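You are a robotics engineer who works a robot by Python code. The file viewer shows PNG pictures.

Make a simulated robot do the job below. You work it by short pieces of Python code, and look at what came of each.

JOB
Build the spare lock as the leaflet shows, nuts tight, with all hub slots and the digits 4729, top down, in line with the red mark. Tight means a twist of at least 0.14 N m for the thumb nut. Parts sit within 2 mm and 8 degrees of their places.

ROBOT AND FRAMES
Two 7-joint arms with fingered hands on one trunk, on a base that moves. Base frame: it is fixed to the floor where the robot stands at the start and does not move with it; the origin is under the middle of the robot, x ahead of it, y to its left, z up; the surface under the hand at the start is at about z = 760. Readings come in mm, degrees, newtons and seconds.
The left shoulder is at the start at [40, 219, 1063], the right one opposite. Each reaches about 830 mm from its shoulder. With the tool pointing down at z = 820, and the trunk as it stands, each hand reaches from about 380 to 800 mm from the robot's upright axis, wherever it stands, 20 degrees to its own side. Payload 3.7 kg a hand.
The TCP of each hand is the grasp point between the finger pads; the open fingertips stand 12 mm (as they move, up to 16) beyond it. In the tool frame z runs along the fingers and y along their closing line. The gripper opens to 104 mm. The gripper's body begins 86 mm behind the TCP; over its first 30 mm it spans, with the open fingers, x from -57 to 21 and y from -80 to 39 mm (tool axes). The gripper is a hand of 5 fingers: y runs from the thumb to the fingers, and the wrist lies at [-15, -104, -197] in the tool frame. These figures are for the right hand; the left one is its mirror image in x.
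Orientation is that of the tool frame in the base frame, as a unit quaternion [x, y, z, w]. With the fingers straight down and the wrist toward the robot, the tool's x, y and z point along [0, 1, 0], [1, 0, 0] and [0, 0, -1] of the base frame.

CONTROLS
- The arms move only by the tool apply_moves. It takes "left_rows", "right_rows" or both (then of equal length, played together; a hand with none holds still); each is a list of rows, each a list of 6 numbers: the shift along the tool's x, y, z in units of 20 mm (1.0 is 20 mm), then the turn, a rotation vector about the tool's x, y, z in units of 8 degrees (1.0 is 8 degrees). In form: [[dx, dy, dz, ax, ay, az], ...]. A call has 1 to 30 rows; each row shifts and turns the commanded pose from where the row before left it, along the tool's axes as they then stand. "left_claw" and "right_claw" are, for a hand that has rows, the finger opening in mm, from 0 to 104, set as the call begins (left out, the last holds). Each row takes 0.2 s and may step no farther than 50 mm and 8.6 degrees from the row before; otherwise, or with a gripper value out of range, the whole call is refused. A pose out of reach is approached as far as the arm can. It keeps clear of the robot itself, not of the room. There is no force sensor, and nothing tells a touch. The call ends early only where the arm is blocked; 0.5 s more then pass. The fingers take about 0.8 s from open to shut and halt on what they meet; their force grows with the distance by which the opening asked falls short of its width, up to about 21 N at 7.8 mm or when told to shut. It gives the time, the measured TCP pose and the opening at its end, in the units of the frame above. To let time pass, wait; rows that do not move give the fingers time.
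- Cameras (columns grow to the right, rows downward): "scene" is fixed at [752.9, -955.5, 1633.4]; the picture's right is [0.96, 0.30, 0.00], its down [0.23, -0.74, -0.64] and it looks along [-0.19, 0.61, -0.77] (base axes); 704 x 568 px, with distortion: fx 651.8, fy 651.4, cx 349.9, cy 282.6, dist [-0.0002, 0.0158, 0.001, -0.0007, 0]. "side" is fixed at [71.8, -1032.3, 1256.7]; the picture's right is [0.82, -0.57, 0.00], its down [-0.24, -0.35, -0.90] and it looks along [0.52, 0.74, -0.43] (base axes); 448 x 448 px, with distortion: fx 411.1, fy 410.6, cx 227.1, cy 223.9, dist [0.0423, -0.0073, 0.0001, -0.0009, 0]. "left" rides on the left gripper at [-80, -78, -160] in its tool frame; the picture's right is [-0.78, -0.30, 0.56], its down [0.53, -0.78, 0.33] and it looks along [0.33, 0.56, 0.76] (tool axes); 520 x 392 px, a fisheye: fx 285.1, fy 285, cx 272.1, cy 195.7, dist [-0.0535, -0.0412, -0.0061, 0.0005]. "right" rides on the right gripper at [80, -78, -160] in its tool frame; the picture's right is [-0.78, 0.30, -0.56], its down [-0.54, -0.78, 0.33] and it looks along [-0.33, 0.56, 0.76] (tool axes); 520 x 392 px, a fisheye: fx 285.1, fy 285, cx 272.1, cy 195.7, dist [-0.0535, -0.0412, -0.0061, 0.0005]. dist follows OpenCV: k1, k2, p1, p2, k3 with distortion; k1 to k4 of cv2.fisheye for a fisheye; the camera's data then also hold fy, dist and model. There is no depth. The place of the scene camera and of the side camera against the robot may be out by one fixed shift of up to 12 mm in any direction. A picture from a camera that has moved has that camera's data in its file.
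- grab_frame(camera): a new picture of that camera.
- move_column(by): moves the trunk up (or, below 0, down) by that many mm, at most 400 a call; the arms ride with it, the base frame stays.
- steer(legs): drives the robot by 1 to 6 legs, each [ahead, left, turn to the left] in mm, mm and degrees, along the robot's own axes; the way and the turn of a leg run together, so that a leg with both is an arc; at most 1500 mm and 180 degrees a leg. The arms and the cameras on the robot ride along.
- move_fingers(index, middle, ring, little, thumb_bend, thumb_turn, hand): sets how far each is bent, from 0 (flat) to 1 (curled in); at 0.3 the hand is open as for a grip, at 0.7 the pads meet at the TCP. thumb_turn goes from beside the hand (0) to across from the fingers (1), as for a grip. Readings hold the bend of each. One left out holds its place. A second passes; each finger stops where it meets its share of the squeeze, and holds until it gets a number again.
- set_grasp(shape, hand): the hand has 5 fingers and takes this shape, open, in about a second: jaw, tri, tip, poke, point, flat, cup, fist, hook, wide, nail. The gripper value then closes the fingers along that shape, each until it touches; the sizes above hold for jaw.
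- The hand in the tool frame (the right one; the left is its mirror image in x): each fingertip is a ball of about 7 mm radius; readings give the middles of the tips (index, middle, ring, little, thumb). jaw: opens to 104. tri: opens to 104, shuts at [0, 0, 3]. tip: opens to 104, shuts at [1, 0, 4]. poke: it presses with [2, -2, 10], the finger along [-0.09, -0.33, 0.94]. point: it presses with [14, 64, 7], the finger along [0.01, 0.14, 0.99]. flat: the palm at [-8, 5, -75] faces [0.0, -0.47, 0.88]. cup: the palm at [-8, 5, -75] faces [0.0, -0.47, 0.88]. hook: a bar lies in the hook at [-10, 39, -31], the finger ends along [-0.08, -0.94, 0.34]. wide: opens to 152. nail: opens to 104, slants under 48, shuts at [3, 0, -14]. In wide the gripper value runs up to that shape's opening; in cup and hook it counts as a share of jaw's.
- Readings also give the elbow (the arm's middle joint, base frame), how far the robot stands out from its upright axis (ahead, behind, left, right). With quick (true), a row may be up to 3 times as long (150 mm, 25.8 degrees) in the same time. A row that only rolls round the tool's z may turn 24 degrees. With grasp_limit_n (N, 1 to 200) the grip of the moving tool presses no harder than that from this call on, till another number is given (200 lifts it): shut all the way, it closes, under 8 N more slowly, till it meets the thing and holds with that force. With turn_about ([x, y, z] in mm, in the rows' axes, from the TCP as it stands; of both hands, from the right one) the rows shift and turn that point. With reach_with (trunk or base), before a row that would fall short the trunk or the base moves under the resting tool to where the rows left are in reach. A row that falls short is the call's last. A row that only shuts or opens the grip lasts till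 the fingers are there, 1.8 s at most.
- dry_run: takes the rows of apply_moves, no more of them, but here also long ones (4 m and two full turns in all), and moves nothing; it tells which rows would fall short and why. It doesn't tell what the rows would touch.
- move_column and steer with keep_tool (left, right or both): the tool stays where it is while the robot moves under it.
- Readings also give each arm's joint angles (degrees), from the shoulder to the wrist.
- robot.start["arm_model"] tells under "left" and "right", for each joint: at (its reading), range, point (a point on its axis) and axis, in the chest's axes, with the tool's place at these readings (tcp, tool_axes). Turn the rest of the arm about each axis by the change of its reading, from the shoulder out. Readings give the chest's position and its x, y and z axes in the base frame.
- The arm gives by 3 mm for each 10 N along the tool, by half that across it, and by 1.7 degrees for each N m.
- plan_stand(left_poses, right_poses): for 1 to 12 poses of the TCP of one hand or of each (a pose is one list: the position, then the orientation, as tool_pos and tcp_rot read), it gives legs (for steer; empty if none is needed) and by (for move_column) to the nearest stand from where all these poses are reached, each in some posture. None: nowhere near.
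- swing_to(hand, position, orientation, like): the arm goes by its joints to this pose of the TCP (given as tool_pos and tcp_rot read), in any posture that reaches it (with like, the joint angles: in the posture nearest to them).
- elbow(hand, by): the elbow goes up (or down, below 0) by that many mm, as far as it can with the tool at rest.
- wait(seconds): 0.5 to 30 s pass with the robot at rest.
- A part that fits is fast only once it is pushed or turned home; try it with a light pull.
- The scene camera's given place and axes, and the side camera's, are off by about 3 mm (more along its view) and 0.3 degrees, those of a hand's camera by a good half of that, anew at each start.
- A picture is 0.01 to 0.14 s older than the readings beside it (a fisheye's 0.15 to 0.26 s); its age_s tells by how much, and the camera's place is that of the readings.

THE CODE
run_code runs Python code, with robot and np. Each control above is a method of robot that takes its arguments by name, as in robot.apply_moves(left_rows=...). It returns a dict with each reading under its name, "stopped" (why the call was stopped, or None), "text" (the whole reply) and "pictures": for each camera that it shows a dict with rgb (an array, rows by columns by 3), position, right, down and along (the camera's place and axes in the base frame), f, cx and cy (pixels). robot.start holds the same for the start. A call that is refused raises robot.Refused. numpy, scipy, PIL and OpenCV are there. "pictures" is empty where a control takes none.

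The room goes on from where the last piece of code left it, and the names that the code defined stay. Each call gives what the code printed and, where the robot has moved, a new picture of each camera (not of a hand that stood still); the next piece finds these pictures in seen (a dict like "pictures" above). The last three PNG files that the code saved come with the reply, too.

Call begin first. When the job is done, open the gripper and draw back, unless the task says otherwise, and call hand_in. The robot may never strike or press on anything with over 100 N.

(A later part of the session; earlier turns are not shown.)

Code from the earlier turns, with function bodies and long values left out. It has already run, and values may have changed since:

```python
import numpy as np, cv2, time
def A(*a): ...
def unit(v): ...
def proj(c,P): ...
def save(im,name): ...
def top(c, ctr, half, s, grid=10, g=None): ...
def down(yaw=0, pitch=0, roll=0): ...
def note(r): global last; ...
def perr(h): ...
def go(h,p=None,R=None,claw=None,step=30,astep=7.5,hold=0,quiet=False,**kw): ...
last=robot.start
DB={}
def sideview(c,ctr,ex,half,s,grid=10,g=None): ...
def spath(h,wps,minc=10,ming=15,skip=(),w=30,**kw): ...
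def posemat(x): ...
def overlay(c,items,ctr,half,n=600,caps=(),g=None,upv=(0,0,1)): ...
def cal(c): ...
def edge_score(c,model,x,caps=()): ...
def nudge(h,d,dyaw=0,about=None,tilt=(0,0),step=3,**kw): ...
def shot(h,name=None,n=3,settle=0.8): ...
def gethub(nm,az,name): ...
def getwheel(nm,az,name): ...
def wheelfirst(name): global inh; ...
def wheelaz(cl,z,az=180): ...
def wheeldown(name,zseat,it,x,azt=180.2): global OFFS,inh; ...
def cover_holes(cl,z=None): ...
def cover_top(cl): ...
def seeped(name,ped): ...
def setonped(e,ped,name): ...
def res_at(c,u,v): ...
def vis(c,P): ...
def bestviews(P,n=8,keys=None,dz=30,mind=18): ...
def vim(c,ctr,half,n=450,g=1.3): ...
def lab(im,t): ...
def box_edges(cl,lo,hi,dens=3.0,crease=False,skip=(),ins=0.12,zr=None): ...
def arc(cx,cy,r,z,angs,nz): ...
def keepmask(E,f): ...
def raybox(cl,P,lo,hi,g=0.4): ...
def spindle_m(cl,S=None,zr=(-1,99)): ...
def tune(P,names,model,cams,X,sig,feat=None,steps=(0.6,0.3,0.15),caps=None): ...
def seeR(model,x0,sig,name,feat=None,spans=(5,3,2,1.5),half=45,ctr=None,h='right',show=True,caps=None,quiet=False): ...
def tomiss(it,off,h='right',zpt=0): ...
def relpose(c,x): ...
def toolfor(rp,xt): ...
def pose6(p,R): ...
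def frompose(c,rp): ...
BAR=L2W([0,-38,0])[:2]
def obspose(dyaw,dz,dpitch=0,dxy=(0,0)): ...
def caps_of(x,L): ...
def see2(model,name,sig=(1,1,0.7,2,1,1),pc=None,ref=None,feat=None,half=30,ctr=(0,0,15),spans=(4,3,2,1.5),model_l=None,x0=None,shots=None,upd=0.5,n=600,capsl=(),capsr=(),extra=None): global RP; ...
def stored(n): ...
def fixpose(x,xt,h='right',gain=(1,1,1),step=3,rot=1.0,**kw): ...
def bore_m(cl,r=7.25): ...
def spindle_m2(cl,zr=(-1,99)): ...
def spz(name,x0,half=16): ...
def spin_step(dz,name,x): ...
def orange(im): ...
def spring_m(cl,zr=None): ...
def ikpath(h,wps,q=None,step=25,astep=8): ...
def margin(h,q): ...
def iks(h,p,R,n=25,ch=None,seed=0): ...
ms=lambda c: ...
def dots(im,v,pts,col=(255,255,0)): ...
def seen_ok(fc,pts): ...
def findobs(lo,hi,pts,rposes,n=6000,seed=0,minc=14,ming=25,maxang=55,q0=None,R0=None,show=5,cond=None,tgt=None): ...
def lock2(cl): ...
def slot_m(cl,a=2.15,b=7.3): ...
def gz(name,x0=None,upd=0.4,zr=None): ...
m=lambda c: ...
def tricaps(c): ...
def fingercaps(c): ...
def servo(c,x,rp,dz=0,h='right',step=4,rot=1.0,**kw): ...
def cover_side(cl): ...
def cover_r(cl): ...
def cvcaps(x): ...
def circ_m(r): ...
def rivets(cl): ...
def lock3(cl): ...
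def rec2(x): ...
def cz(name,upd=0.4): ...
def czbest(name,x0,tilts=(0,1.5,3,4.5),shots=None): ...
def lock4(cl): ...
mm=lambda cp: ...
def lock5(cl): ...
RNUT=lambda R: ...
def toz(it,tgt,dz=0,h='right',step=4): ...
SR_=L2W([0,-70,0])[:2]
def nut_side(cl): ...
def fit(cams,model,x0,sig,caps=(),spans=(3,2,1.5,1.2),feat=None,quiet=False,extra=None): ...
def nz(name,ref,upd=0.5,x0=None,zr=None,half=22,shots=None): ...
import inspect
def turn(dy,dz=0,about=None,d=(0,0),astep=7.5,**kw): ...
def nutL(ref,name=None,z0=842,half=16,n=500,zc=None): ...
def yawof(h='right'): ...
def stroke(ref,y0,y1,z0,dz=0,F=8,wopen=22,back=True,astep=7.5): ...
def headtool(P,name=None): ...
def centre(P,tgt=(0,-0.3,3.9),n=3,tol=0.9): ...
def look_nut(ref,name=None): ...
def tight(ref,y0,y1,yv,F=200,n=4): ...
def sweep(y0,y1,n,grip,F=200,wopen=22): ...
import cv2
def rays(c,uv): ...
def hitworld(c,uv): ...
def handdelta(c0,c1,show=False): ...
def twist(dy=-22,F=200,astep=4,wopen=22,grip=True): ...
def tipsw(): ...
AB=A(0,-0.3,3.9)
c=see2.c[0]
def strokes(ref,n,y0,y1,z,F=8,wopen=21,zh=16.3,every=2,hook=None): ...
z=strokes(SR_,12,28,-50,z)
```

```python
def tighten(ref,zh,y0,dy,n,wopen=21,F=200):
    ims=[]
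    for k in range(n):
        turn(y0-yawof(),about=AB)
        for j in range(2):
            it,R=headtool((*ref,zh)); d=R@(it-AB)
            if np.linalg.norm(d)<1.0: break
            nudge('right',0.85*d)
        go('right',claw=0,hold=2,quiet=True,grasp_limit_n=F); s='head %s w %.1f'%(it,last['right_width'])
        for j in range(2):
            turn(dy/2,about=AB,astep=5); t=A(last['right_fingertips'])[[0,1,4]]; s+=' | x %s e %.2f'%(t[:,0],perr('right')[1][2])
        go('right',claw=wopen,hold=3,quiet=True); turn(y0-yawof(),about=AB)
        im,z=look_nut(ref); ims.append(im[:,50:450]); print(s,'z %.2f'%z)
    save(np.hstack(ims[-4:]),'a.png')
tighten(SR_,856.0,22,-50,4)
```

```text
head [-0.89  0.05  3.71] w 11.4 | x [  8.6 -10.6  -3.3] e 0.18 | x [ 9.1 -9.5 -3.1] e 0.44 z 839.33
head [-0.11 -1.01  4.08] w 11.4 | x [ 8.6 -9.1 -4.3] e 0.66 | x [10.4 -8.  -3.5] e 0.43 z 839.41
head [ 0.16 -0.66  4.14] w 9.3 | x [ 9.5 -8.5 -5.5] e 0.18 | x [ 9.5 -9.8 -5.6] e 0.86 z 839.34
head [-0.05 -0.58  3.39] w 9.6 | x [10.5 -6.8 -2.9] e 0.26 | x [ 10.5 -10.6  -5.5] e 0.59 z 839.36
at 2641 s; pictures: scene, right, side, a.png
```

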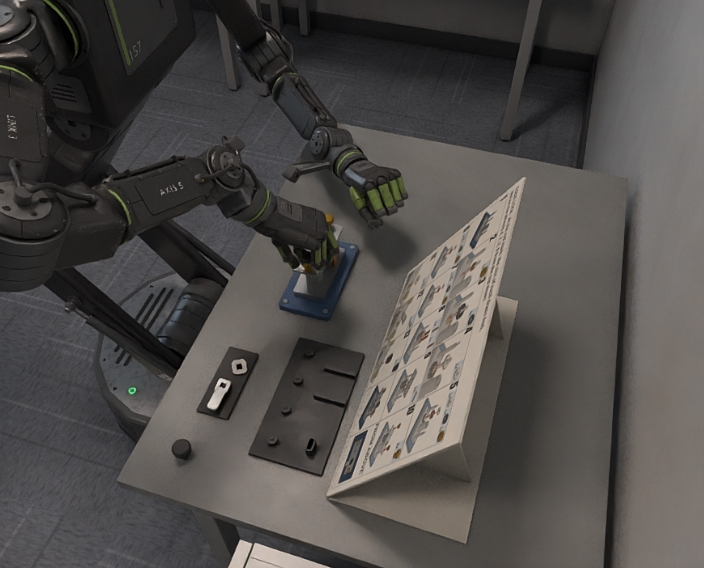

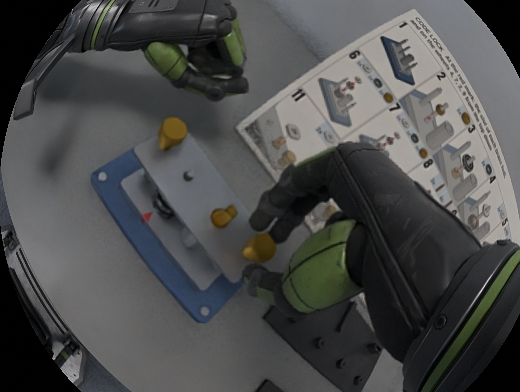

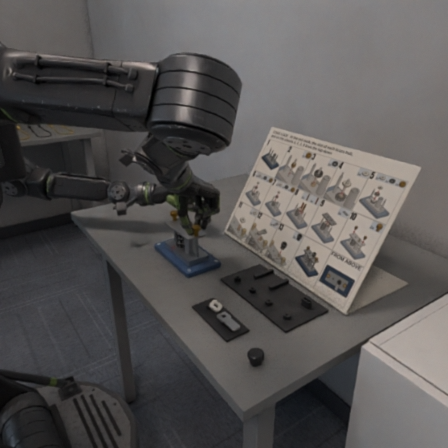

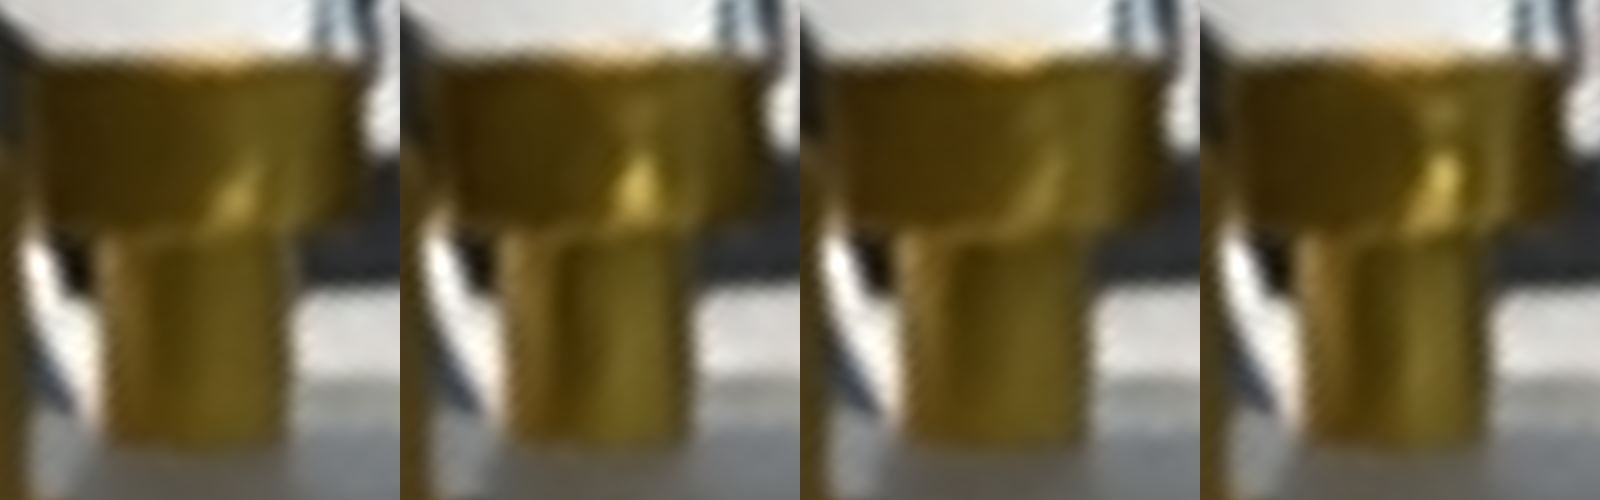

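```python
nudge('right',(0,0,50),step=10)
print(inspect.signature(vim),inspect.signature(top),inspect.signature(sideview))
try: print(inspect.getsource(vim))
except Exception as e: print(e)
print([k for k in DB.keys()][:60])
import os,glob
print(sorted(glob.glob('*.png')),os.getcwd())
```

```text
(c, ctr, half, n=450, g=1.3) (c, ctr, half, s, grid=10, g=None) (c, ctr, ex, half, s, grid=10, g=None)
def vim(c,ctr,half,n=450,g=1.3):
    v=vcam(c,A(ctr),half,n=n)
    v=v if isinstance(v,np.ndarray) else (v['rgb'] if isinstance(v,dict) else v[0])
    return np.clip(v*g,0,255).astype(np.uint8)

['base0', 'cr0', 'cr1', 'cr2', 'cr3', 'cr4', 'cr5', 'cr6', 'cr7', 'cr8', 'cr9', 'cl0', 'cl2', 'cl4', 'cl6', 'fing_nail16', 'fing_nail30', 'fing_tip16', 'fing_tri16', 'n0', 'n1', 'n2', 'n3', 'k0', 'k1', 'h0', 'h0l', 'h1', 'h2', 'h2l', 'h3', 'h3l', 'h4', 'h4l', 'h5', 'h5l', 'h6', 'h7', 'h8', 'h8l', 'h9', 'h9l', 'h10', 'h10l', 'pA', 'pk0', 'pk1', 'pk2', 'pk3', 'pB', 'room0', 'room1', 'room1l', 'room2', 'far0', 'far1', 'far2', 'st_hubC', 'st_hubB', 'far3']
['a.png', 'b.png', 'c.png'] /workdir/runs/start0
at 2642 s; pictures: scene, right, side
```

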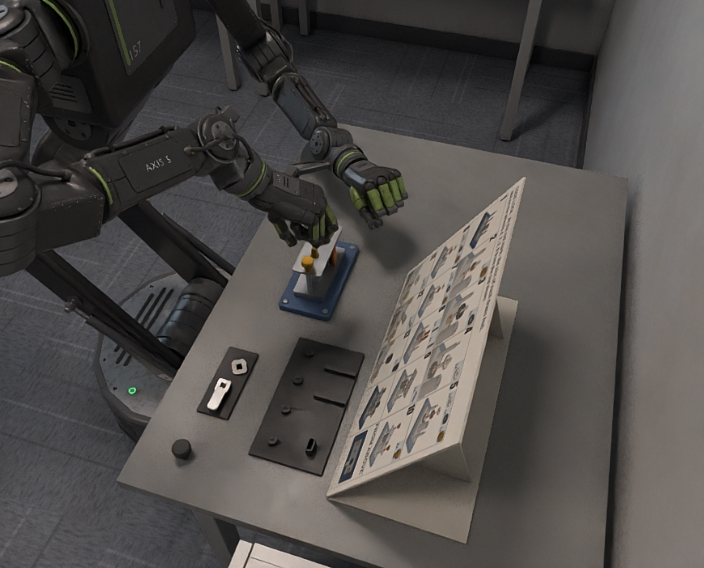

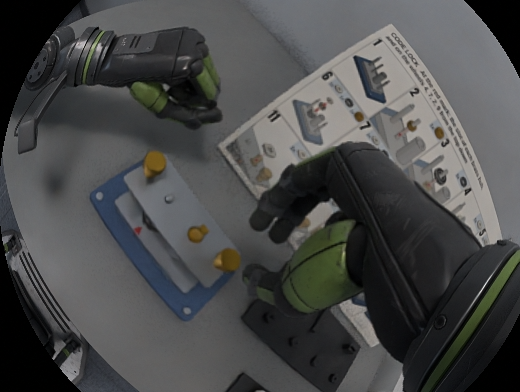

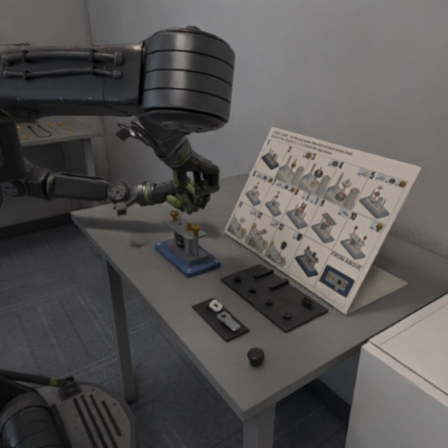

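```python
def leafview(c,yc,vc,hw,hh,s):
    u=np.arange(-hw,hw,1/s); v=np.arange(hh,-hh,-1/s); U,V=np.meshgrid(u,v)
    up=unit(A(155,0,265)); P=A(620,yc,760)+(vc+V.ravel())[:,None]*up+U.ravel()[:,None]*A(0,-1,0)
    uv=np.asarray(proj(c,P),np.float32)[:,:2].reshape(*U.shape,2)
    im=cv2.remap(np.float32(c['rgb']),uv[...,0],uv[...,1],cv2.INTER_CUBIC)
    return np.uint8(np.clip(im*235/np.percentile(im,90),0,255))
up=unit(A(155,0,265))
def bestleaf(yc,vc,n=3):
    P=A(620,yc,760)+vc*up; nn=unit(A(-265,0,155)); L=[]
    for k,c in DB.items():
        if isinstance(c,dict) and 'rgb' in c and 'hand' in c:
            if all(vis(c,P+a*A(0,35,0)+b*35*up) for a in(-1,1) for b in (-1,1)):
                d=c['position']-P; L.append((np.linalg.norm(d)/max(0.2,unit(d)@nn),k))
    L.sort(); return L[:n]
rows=[]
for j in range(2):
    r=[]
    for yc in (-260,-343,-426,-510,-595):
        b=bestleaf(yc,50,4); 
        if j==0: print(yc,b)
        r.append(leafview(cal(DB[b[min(j*2,len(b)-1)][1]]) if False else DB[b[min(j*2,len(b)-1)][1]],yc,50,48,52,4))
    rows.append(np.hstack(r))
save(np.vstack(rows),'a.png')
```

```text
-260 [(np.float64(281.30777140652697), 'k1'), (np.float64(285.24880669525237), 'k0'), (np.float64(302.7749251378465), 'n1or'), (np.float64(304.96893610161146), 'n1nr')]
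-343 [(np.float64(227.22449526263978), 'c7'), (np.float64(227.2703481728778), 'c8'), (np.float64(229.02494114860124), 'c3'), (np.float64(242.6668670108976), 'c2')]
-426 [(np.float64(190.95368752392756), 'sC5'), (np.float64(220.07419684144597), 'sC6d'), (np.float64(241.3247799154411), 'sD7'), (np.float64(244.83889553518893), 'sD6')]
-510 [(np.float64(217.56625292096683), 'sC2'), (np.float64(219.0877618076986), 'sC3'), (np.float64(224.0583428785506), 'sC4'), (np.float64(226.0654093329295), 'sC1')]
-595 [(np.float64(265.04642356634207), 'sD3'), (np.float64(269.93885570480785), 'sD2'), (np.float64(275.1943747847693), 'sD1'), (np.float64(278.3109910058356), 'sD4')]
at 2642 s; pictures: a.png
```

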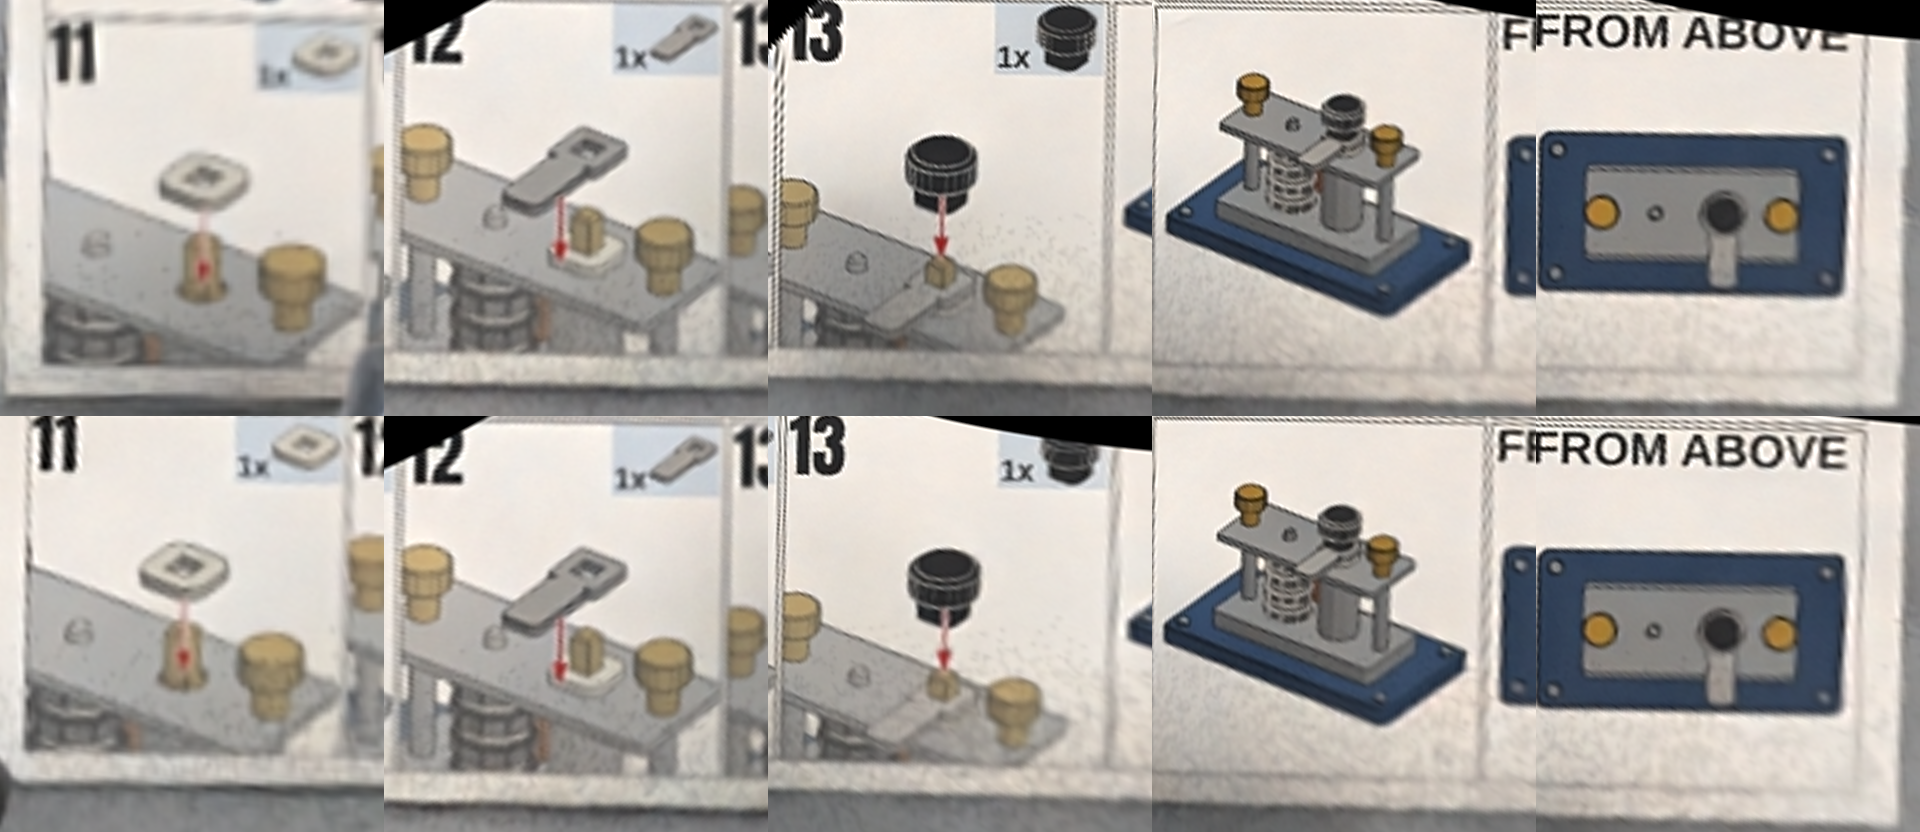

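```python
spath('right',[((450,-400,920),down(20)),((424,-490,880),down(22))],w=30,skip=())
note(robot.set_grasp(shape='nail',hand='right'))
go('right',claw=30,hold=4,quiet=True,grasp_limit_n=5)
c=cal(shot('right','w0'))
save(np.hstack([top(c,A(418,-505,778),70,6),overlay(c,[],A(420,-500,778),60,840)]),'a.png')
```

```text
clear 38 lock, gap 122; every row is in reach
right at [ 424.4 -490.4  882.1] err [ 0.4 -0.4  2.1] [-0.51  0.07 -0.08] w 24.2 t 2645.0
at 2649 s; pictures: scene, right, side, a.png
```

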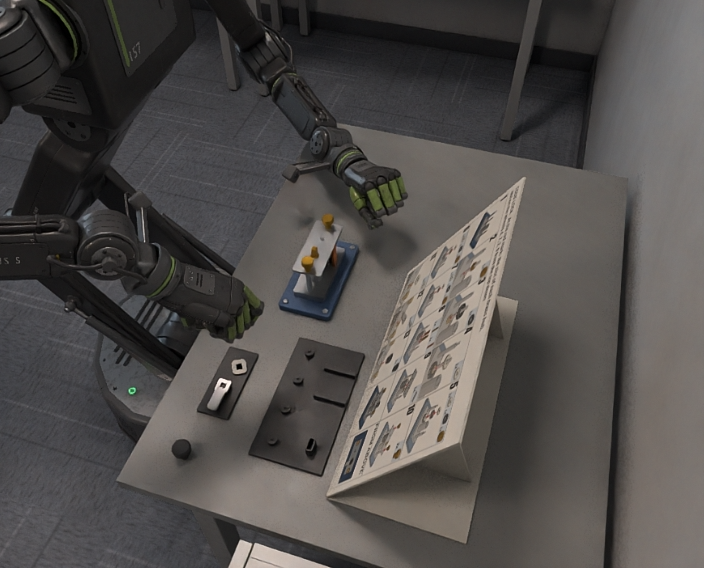

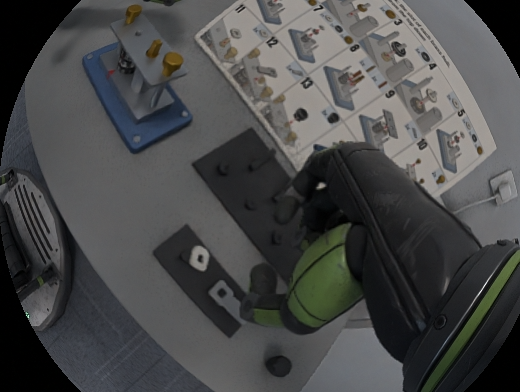

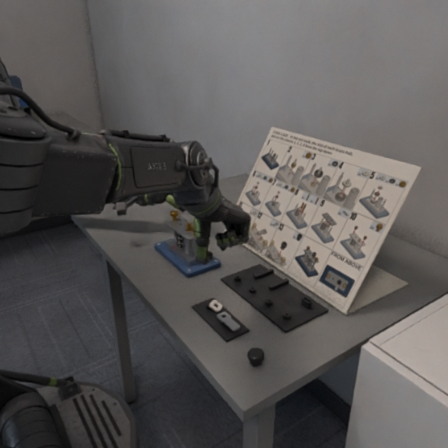

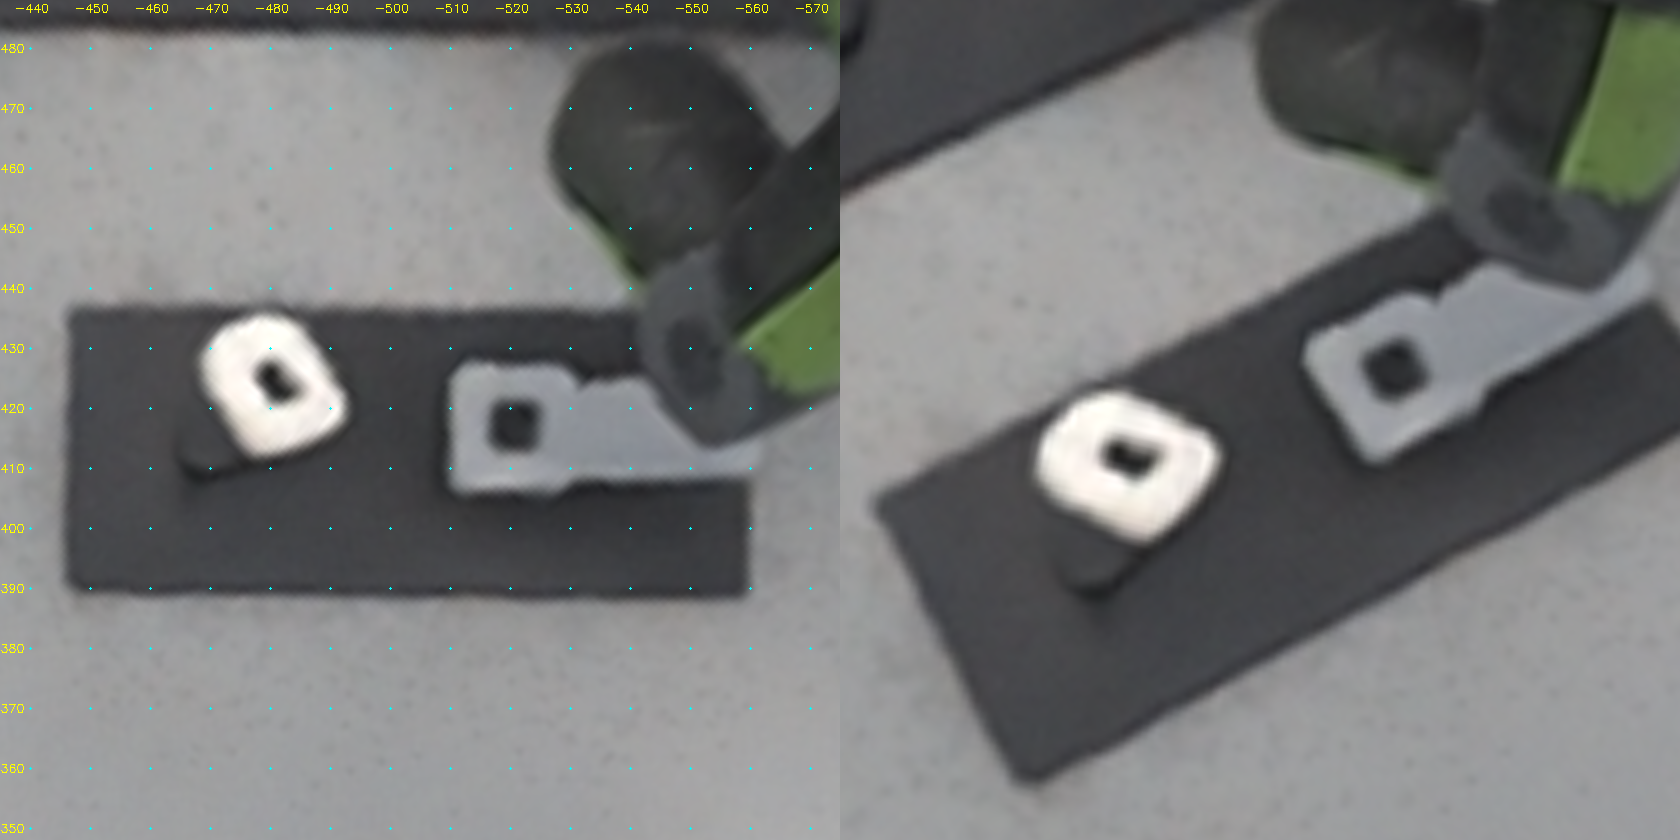

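```python
V=[]
for i,(p,yw) in enumerate([((440,-520,822),22),((445,-570,822),0),((420,-655,822),10),((395,-660,815),-40),((400,-560,820),-55),((415,-510,820),-55)]):
    spath('right',[(p,down(yw))],w=30,quiet=True,minc=12)
    V.append(cal(shot('right','t%d'%i)))
ims=[overlay(c,[],A(422,-482,777),25,320) for c in V]
ims2=[overlay(c,[],A(417,-535,777),38,320) for c in V]
ims3=[overlay(c,[],A(401,-630,770),25,320) for c in V]
save(np.vstack([np.hstack(ims),np.hstack(ims2),np.hstack(ims3)]),'a.png')
```

```text
at 2661 s; pictures: scene, right, side, a.png
```

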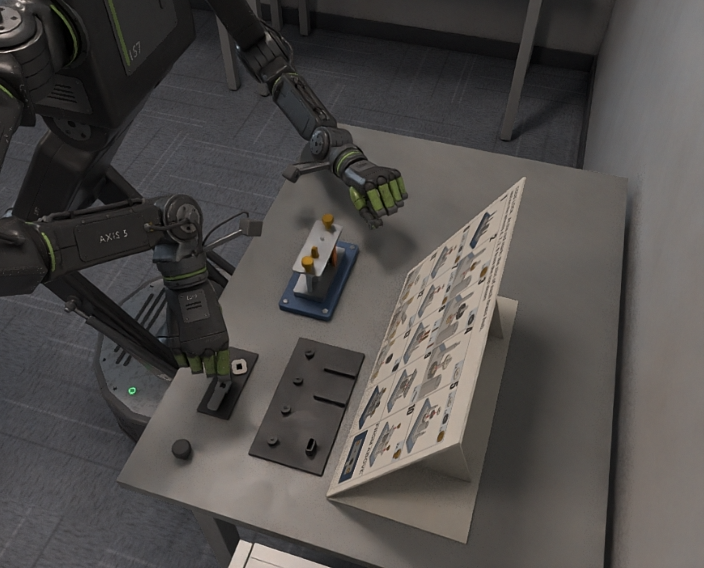

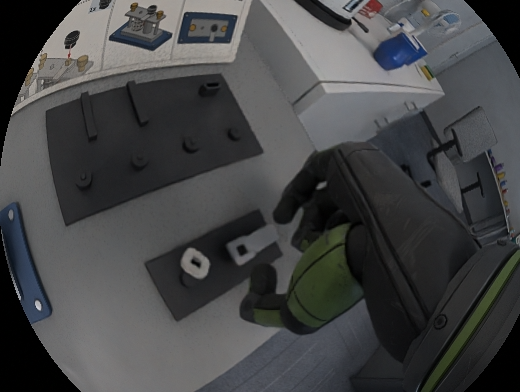

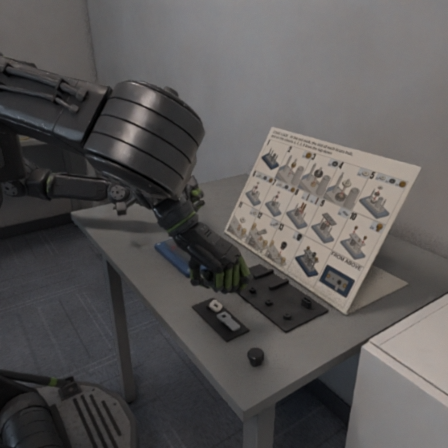

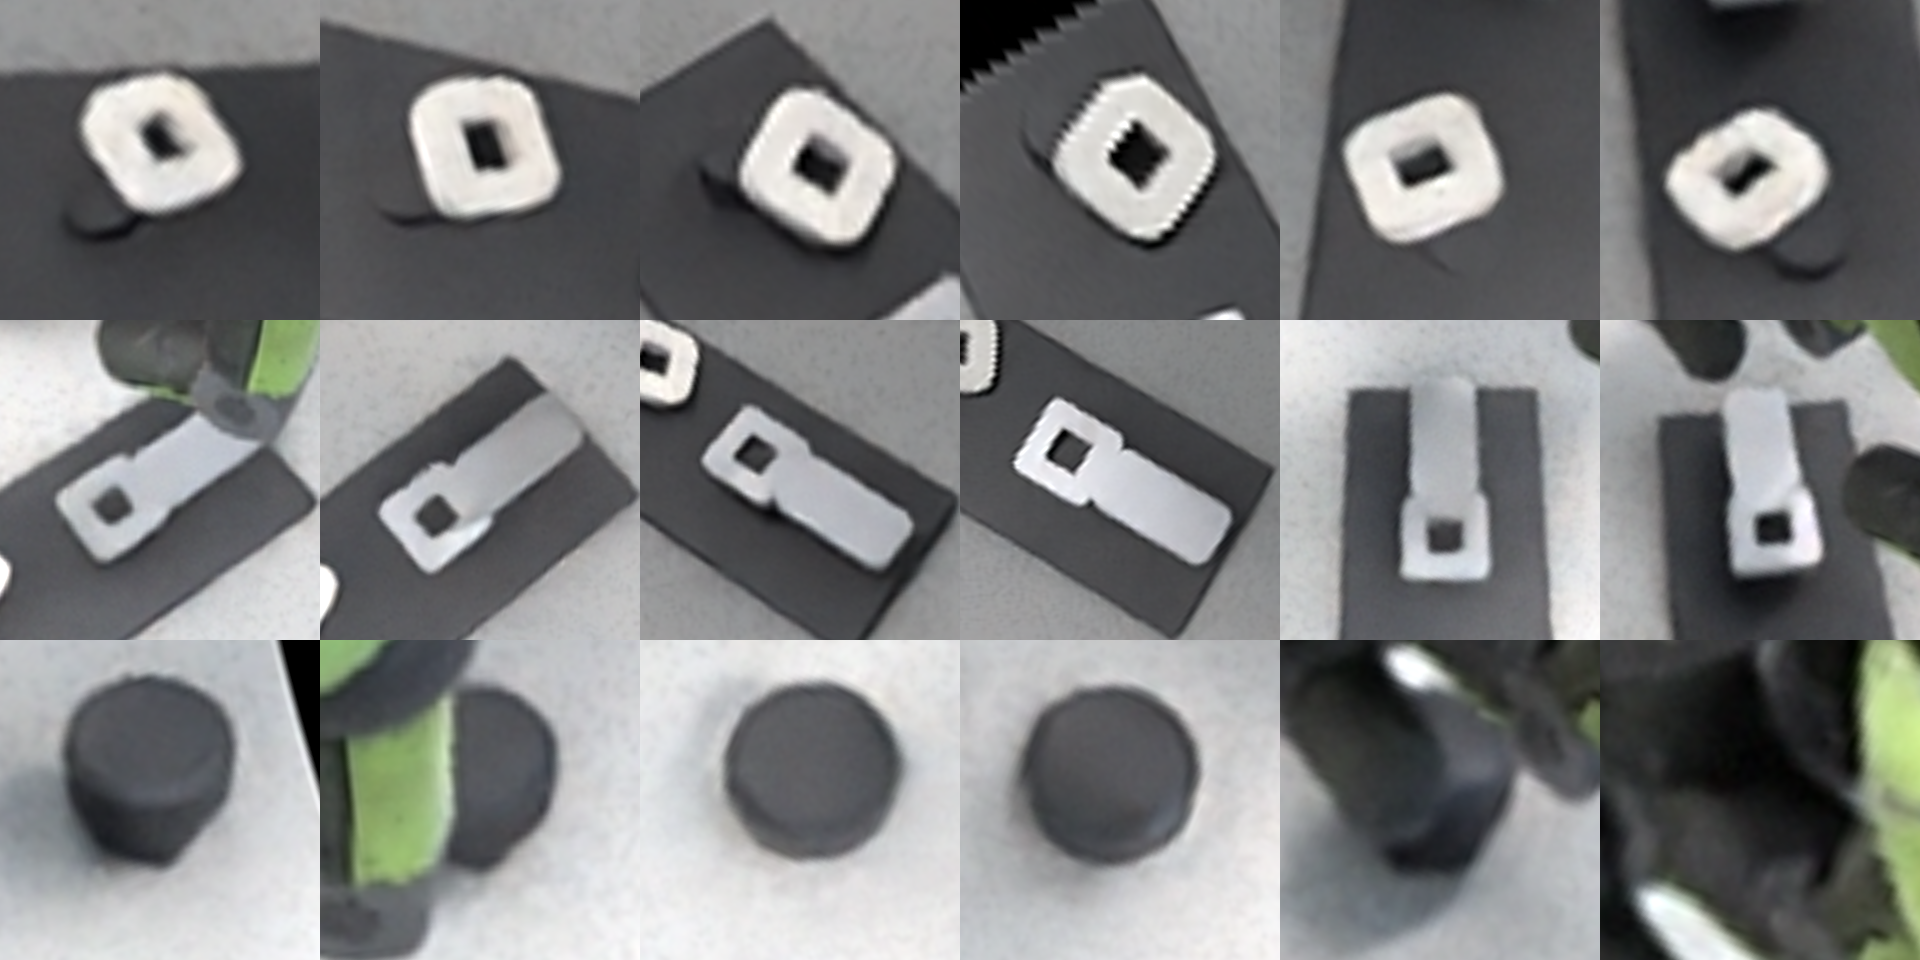

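```python
from scipy.optimize import minimize
def rrect(x0,x1,y0,y1,r,dens=3.0,nc=2,inward=False):
    P=[];N=[]
    for (a,b,n) in (((x1,y0+r),(x1,y1-r),(1,0)),((x0+r,y1),(x1-r,y1),(0,1)),((x0,y0+r),(x0,y1-r),(-1,0)),((x0+r,y0),(x1-r,y0),(0,-1))):
        a=A(a);b=A(b);L=np.linalg.norm(b-a);k=max(2,int(round(L/dens))); ins=0.0 if r>1 else 1.3/L
        for t in ins+(1-2*ins)*(np.arange(k)+0.5)/k: P.append(a+(b-a)*t);N.append(n)
    if r>1:
        for (cx,cy,a0) in ((x1-r,y1-r,0),(x0+r,y1-r,90),(x0+r,y0+r,180),(x1-r,y0+r,270)):
            for a in a0+90*(np.arange(nc)+1)/(nc+1):
                n=A(np.cos(np.radians(a)),np.sin(np.radians(a)));P.append(A(cx,cy)+r*n);N.append(n)
    return np.array(P,float),np.array(N,float)*(-1 if inward else 1)
def extr(cl,P,N,z0,z1,hole=None,toponly=False):
    f=((cl[:2]-P)*N).sum(1)>0
    above=cl[2]>(z0+z1)/2
    z=np.where(f,z0 if above else z1,z1 if above else z0)
    if toponly: z=np.full(len(P),z1)
    P3=np.c_[P,z]; T=np.c_[-N[:,1],N[:,0],0*z]; N3=np.c_[N,np.where(z>(z0+z1)/2,0.5,-0.5)]
    if hole is not None:
        t=(z1-z)/(cl[2]-z); Qp=P+(cl[:2]-P)*t[:,None]; m=(np.abs(Qp-hole[:2])<hole[2]-0.8).all(1)|~f
        return (P3[m],T[m],N3[m])
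    return (P3,T,N3)
WS=dict(a=10.0,r=5.0,h=4.2,t=3.0)
def washer_m(cl,S=None,hole=True):
    S=S or WS; P,N=rrect(-S['a'],S['a'],-S['a'],S['a'],S['r']); E=[extr(cl,P,N,0,S['t'])]
    if hole:
        P,N=rrect(-S['h'],S['h'],-S['h'],S['h'],0,dens=2,inward=True); E.append(extr(cl,P,N,0,S['t'],hole=A(0,0,S['h'])))
    return E
VW=[V[i] for i in (0,1,2,4,5)]+[DB['w0']]
xw=fit(VW,washer_m,A(423,-481,776,30,0,0),(3,3,3,8,0.3,0.3),spans=(5,4,3,2))
def dimfit(cams,model,S,keys,x,sig=(1.5,1.5,0.05,2,0.05,0.05),rounds=2,capsf=lambda c:()):
    S=dict(S)
    for r in range(rounds):
        xs=[fit([c],lambda cl:model(cl,S),x,sig,caps=capsf(c),spans=(3,2,1.5),quiet=True) for c in cams]
        def f(v):
            S2=dict(S); S2.update(zip(keys,v))
            return -sum(edge_score(c,lambda cl:model(cl,S2),xx,capsf(c)) for c,xx in zip(cams,xs))
        v0=A([S[k] for k in keys]); o=minimize(f,v0,method='Nelder-Mead',options=dict(initial_simplex=np.vstack([v0,v0+0.4*np.eye(len(v0))]),maxfev=150,xatol=0.02,fatol=1e-4))
        S.update(zip(keys,[round(float(u),2) for u in o.x])); print(S,-o.fun)
    return S,xs
WS,xs=dimfit(VW,washer_m,WS,['a','r','h','t'],xw)
xw=fit(VW,washer_m,xw,(3,3,3,8,0.3,0.3),spans=(3,2,1.5)); print(np.array(xs))
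save(np.hstack([overlay(c,[(washer_m,xx)],xx[:3],18,320) for c,xx in zip(VW,xs)]),'a.png')
```

```text
fit [ 424.93 -481.45  772.15   27.33    0.06   -0.05] sd [0.1  0.1  0.28 1.69 0.3  0.3 ] res 0.95 n [20, 27, 30, 28, 28, 23]
{'a': 10.78, 'r': 6.82, 'h': 3.37, 't': 2.88} 5.638253688812256
{'a': 11.15, 'r': 7.55, 'h': 3.08, 't': 1.68} 5.970081806182861
fit [ 425.02 -482.11  771.46   30.05    0.12   -0.04] sd [0.1  0.09 0.29 2.33 0.3  0.3 ] res 0.79 n [11, 21, 20, 16, 17, 14]
[[ 426.91 -482.92  772.15   27.08    0.06   -0.05]
 [ 425.51 -481.99  772.15   27.06    0.06   -0.05]
 [ 424.42 -483.3   772.15   27.25    0.06   -0.05]
 [ 425.12 -481.49  772.15   27.83    0.06   -0.05]
 [ 425.19 -481.9   772.15   28.39    0.06   -0.05]
 [ 423.57 -479.54  772.15   27.04    0.06   -0.05]]
at 2661 s; pictures: a.png
```

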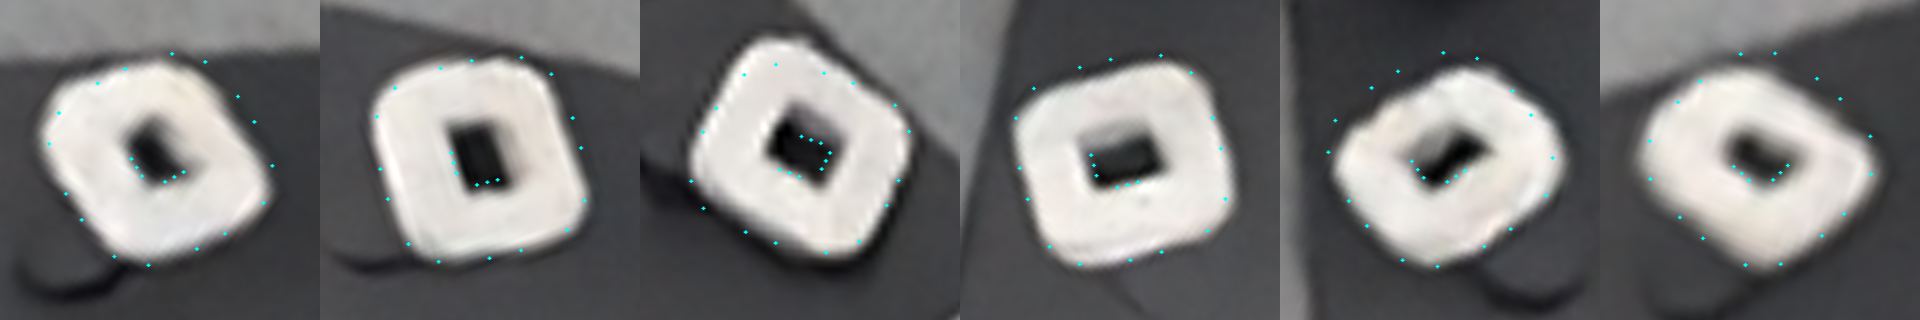

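```python
def outline(x0,x1,y0,y1,r,n=5):
    P=[]
    for (cx,cy,a0) in ((x1-r,y1-r,0),(x0+r,y1-r,90),(x0+r,y0+r,180),(x1-r,y0+r,270)):
        for a in np.radians(a0+np.linspace(0,90,n)): P.append((cx+r*np.cos(a),cy+r*np.sin(a)))
    return np.array(P)
def patch(c,ctr,half):
    u=np.ravel(proj(c,A(ctr)))[:2]; k=int(285*half/np.linalg.norm(A(c['position'])-ctr))+2
    x0,y0=max(int(u[0])-k,0),max(int(u[1])-k,0); im=np.float32(c['rgb'][y0:int(u[1])+k,x0:int(u[0])+k]); return im,A(x0,y0)
SS=8
def polymask(c,P3,o,shape,hull=False):
    uv=(np.asarray(proj(c,P3))[:,:2]-o+0.5)*SS-0.5; m=np.zeros((shape[0]*SS,shape[1]*SS),np.uint8); q=np.int32(np.round(uv*16))
    if hull: q=cv2.convexHull(q)
    cv2.fillPoly(m,[q],255,cv2.LINE_AA,4); return m.astype(np.float32)/255
def shrink(m,bl=0.55):
    return cv2.GaussianBlur(cv2.resize(m,None,fx=1/SS,fy=1/SS,interpolation=cv2.INTER_AREA),(0,0),bl)
def toW(x,P,z): 
    p,R=posemat(A(x)); return np.c_[P,np.full(len(P),z)]@R.T+p
def wrender(c,x,S,o,shape):
    O=outline(-S['a'],S['a'],-S['a'],S['a'],S['r']); H=outline(-S['h'],S['h'],-S['h'],S['h'],0.3,2)
    body=polymask(c,np.vstack([toW(x,O,0),toW(x,O,S['t'])]),o,shape,True); ht=polymask(c,toW(x,H,S['t']),o,shape); hb=polymask(c,toW(x,H,0),o,shape)
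    return shrink(body*(1-ht)),shrink(ht*(1-hb))
def wres(c,x,S,pt,m):
    im,o=pt; g=im.mean(2); a,b=wrender(c,x,S,o,g.shape); M=np.c_[np.ones(m.sum()),a[m],b[m]]
    k=np.linalg.lstsq(M,g[m],rcond=None)[0]; return (M@k-g[m])/k[1]
x0=A([425,-481.5,772.5,28,0,0]); S0=dict(a=10.0,r=4.5,h=4.2,t=3.0)
PT=[patch(c,x0[:3],18) for c in VW]; MK=[]
for c,pt in zip(VW,PT):
    g=pt[0].mean(2); w=np.uint8(g>0.8*np.percentile(g,97)); n,l=cv2.connectedComponents(w); k=np.argmax(np.bincount(l[l>0])); 
    hull=cv2.convexHull(cv2.findNonZero(np.uint8(l==k))); m=np.zeros_like(w); cv2.fillPoly(m,[hull],1); MK.append(cv2.dilate(m,np.ones((5,5),np.uint8))>0)
def f(v):
    S=dict(zip('arht',v[4:8])); R=[]
    for i,c in enumerate(VW):
        x=A([v[0]+v[8+2*i],v[1]+v[9+2*i],v[2],v[3],0,0]); R.append(wres(c,x,S,PT[i],MK[i]))
    return np.r_[np.concatenate(R),0.3*v[8:]]
v0=np.r_[x0[:4],10,4.5,4.2,3,np.zeros(12)]
def lsq(f,v0,h,it=12,fs=0.15):
    v=A(v0).astype(float).copy()
    for k in range(it):
        r=f(v); J=np.stack([(f(v+np.eye(len(v))[i]*h[i])-f(v-np.eye(len(v))[i]*h[i]))/(2*h[i]) for i in range(len(v))],1)
        w=1/np.sqrt(1+(r/fs)**2) if k>2 else np.ones(len(r)); d=np.linalg.lstsq(J*w[:,None],-r*w,rcond=None)[0]; v+=np.clip(d,-8*A(h),8*A(h))
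        if np.abs(d/A(h)).max()<0.08: break
    lsq.rms=np.sqrt(np.mean(f(v)**2)); return v
v=lsq(f,v0,np.r_[0.15,0.15,0.2,1,0.15,0.3,0.15,0.2,np.full(12,0.15)]); print(v,lsq.rms)
WS=dict(zip('arht',v[4:8])); xw=A([*v[:4],0,0])
save(np.hstack([overlay(c,[(washer_m,xw+A(v[8+2*i],v[9+2*i],0,0,0,0))],xw[:3],18,320) for i,c in enumerate(VW)]),'a.png')
```

```text
[ 426.43 -481.63  769.12   24.75   11.02    7.08    3.47    1.24    2.09   -0.63    0.06    0.13    0.4     0.89   -1.71   -0.03   -2.17   -1.33   -1.46    1.74] 0.2714299264233821
at 2661 s; pictures: a.png
```

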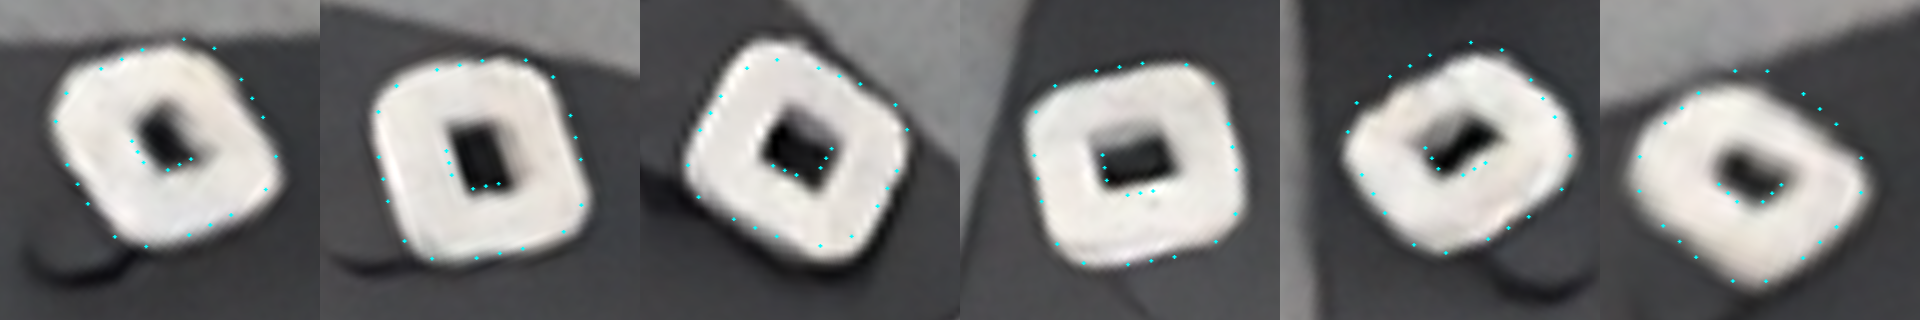

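```python
def f(v):
    S=dict(zip('arht',v[6:10])); R=[]
    for i,c in enumerate(VW):
        x=A(v[:6])+A([v[10+2*i],v[11+2*i],0,0,0,0]); R.append(wres(c,x,S,PT[i],MK[i]))
    return np.r_[np.concatenate(R),0.3*v[10:]]
best=None
for t in ((0,0),(0,20),(20,0),(-20,0),(0,-20)):
    v0=np.r_[425,-481.5,771,28,*t,10,4.5,4.2,3,np.zeros(12)]
    v=lsq(f,v0,np.r_[0.15,0.15,0.2,1,1,1,0.15,0.3,0.15,0.2,np.full(12,0.15)],it=9); print(t,v[:10],lsq.rms)
    if best is None or lsq.rms<best[0]: best=(lsq.rms,v)
    if lsq.rms<0.09: break
v=best[1]; print(v[10:]); WS=dict(zip('arht',v[6:10])); xw=A(v[:6])
r1=np.hstack([overlay(c,[(washer_m,xw+A(v[10+2*i],v[11+2*i],0,0,0,0))],xw[:3],18,320) for i,c in enumerate(VW)])
def crop(im,u,v_,k,s): return cv2.resize(np.uint8(np.clip(im[v_-k:v_+k,u-k:u+k],0,255)),(s,s),interpolation=cv2.INTER_CUBIC)
sp=robot.start['pictures']; now=seen
r2=np.hstack([crop(sp['scene']['rgb'],235,375,28,320),crop(now['scene']['rgb'],235,375,28,320),crop(sp['side']['rgb'],219,310,20,320),crop(now['side']['rgb'],219,310,20,320),overlay(DB['g0'],[],xw[:3],25,320),overlay(DB['g1'],[],xw[:3],25,320)])
save(np.vstack([r1,r2]),'a.png')
```

```text
(0, 0) [ 424.37 -480.79  772.55   28.84   22.92   13.52   10.97    6.12    4.24    3.47] 0.10106384422024822
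(0, 20) [ 424.59 -480.87  771.51   28.87   23.23   13.82   11.04    6.19    4.29    3.52] 0.1020044379954395
(20, 0) [ 424.45 -480.84  772.28   28.96   23.12   13.69   11.      6.15    4.26    3.46] 0.10181741823386334
(-20, 0) [ 425.59 -480.96  769.36   28.85   22.85   13.34   11.13    6.24    4.27    3.46] 0.1018694484674185
(0, -20) [ 425.29 -480.93  769.     28.99   22.9    13.     11.13    6.28    4.3     3.53] 0.10233505931862034
[ 1.82 -0.64  0.48 -0.31  0.18 -1.65 -0.17  0.36 -0.45  0.69 -1.77  2.66]
at 2661 s; pictures: a.png
```

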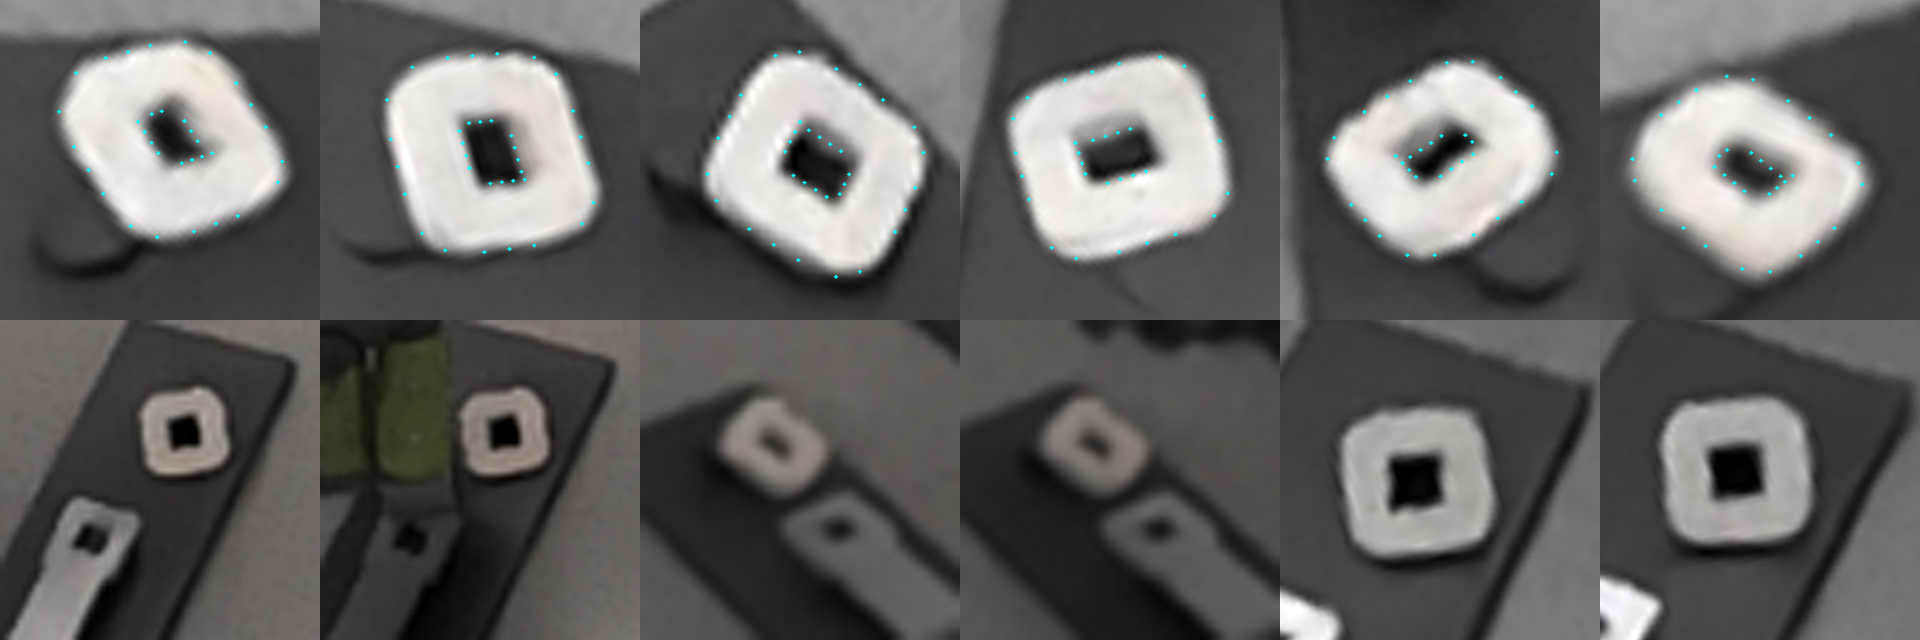

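```python
spath('right',[((440,-520,900),down(0))],w=30,quiet=True)
cl=cal(shot('left','trayL',n=4))
for P in (xw[:3],A(417,-535,777),A(401,-630,770)): print(proj(cl,P),vis(cl,P))
L=[]
for k,c in DB.items():
    if isinstance(c,dict) and 'rgb' in c and 'hand' in c and vis(c,xw[:3]):
        d=c['position']-xw[:3]; L.append((round(np.degrees(np.arcsin(unit(d)[2]))),round(np.linalg.norm(d)),k))
L.sort(); print(L[:25])
```

```text
[534.11 111.11] False
[531.47  97.22] False
[531.06  88.01] False
[(8, 405, 'g10l'), (8, 405, 'g11l'), (8, 405, 'g12l'), (8, 405, 'g13l'), (8, 405, 'g14l'), (8, 405, 'g15l'), (8, 405, 'g6l'), (8, 405, 'g7l'), (8, 405, 'g8l'), (8, 405, 'g9l'), (24, 516, 'cl6'), (37, 479, 'cl0'), (47, 268, 'g2'), (47, 270, 'g3'), (47, 270, 'g4'), (48, 275, 'g50'), (48, 387, 'cl2'), (49, 283, 'g51'), (50, 283, 'g1'), (51, 293, 'g52'), (53, 298, 'g0'), (56, 256, 't2'), (65, 272, 'cr7'), (66, 192, 'v0'), (67, 195, 's1')]
at 2664 s; pictures: scene, right, side
```

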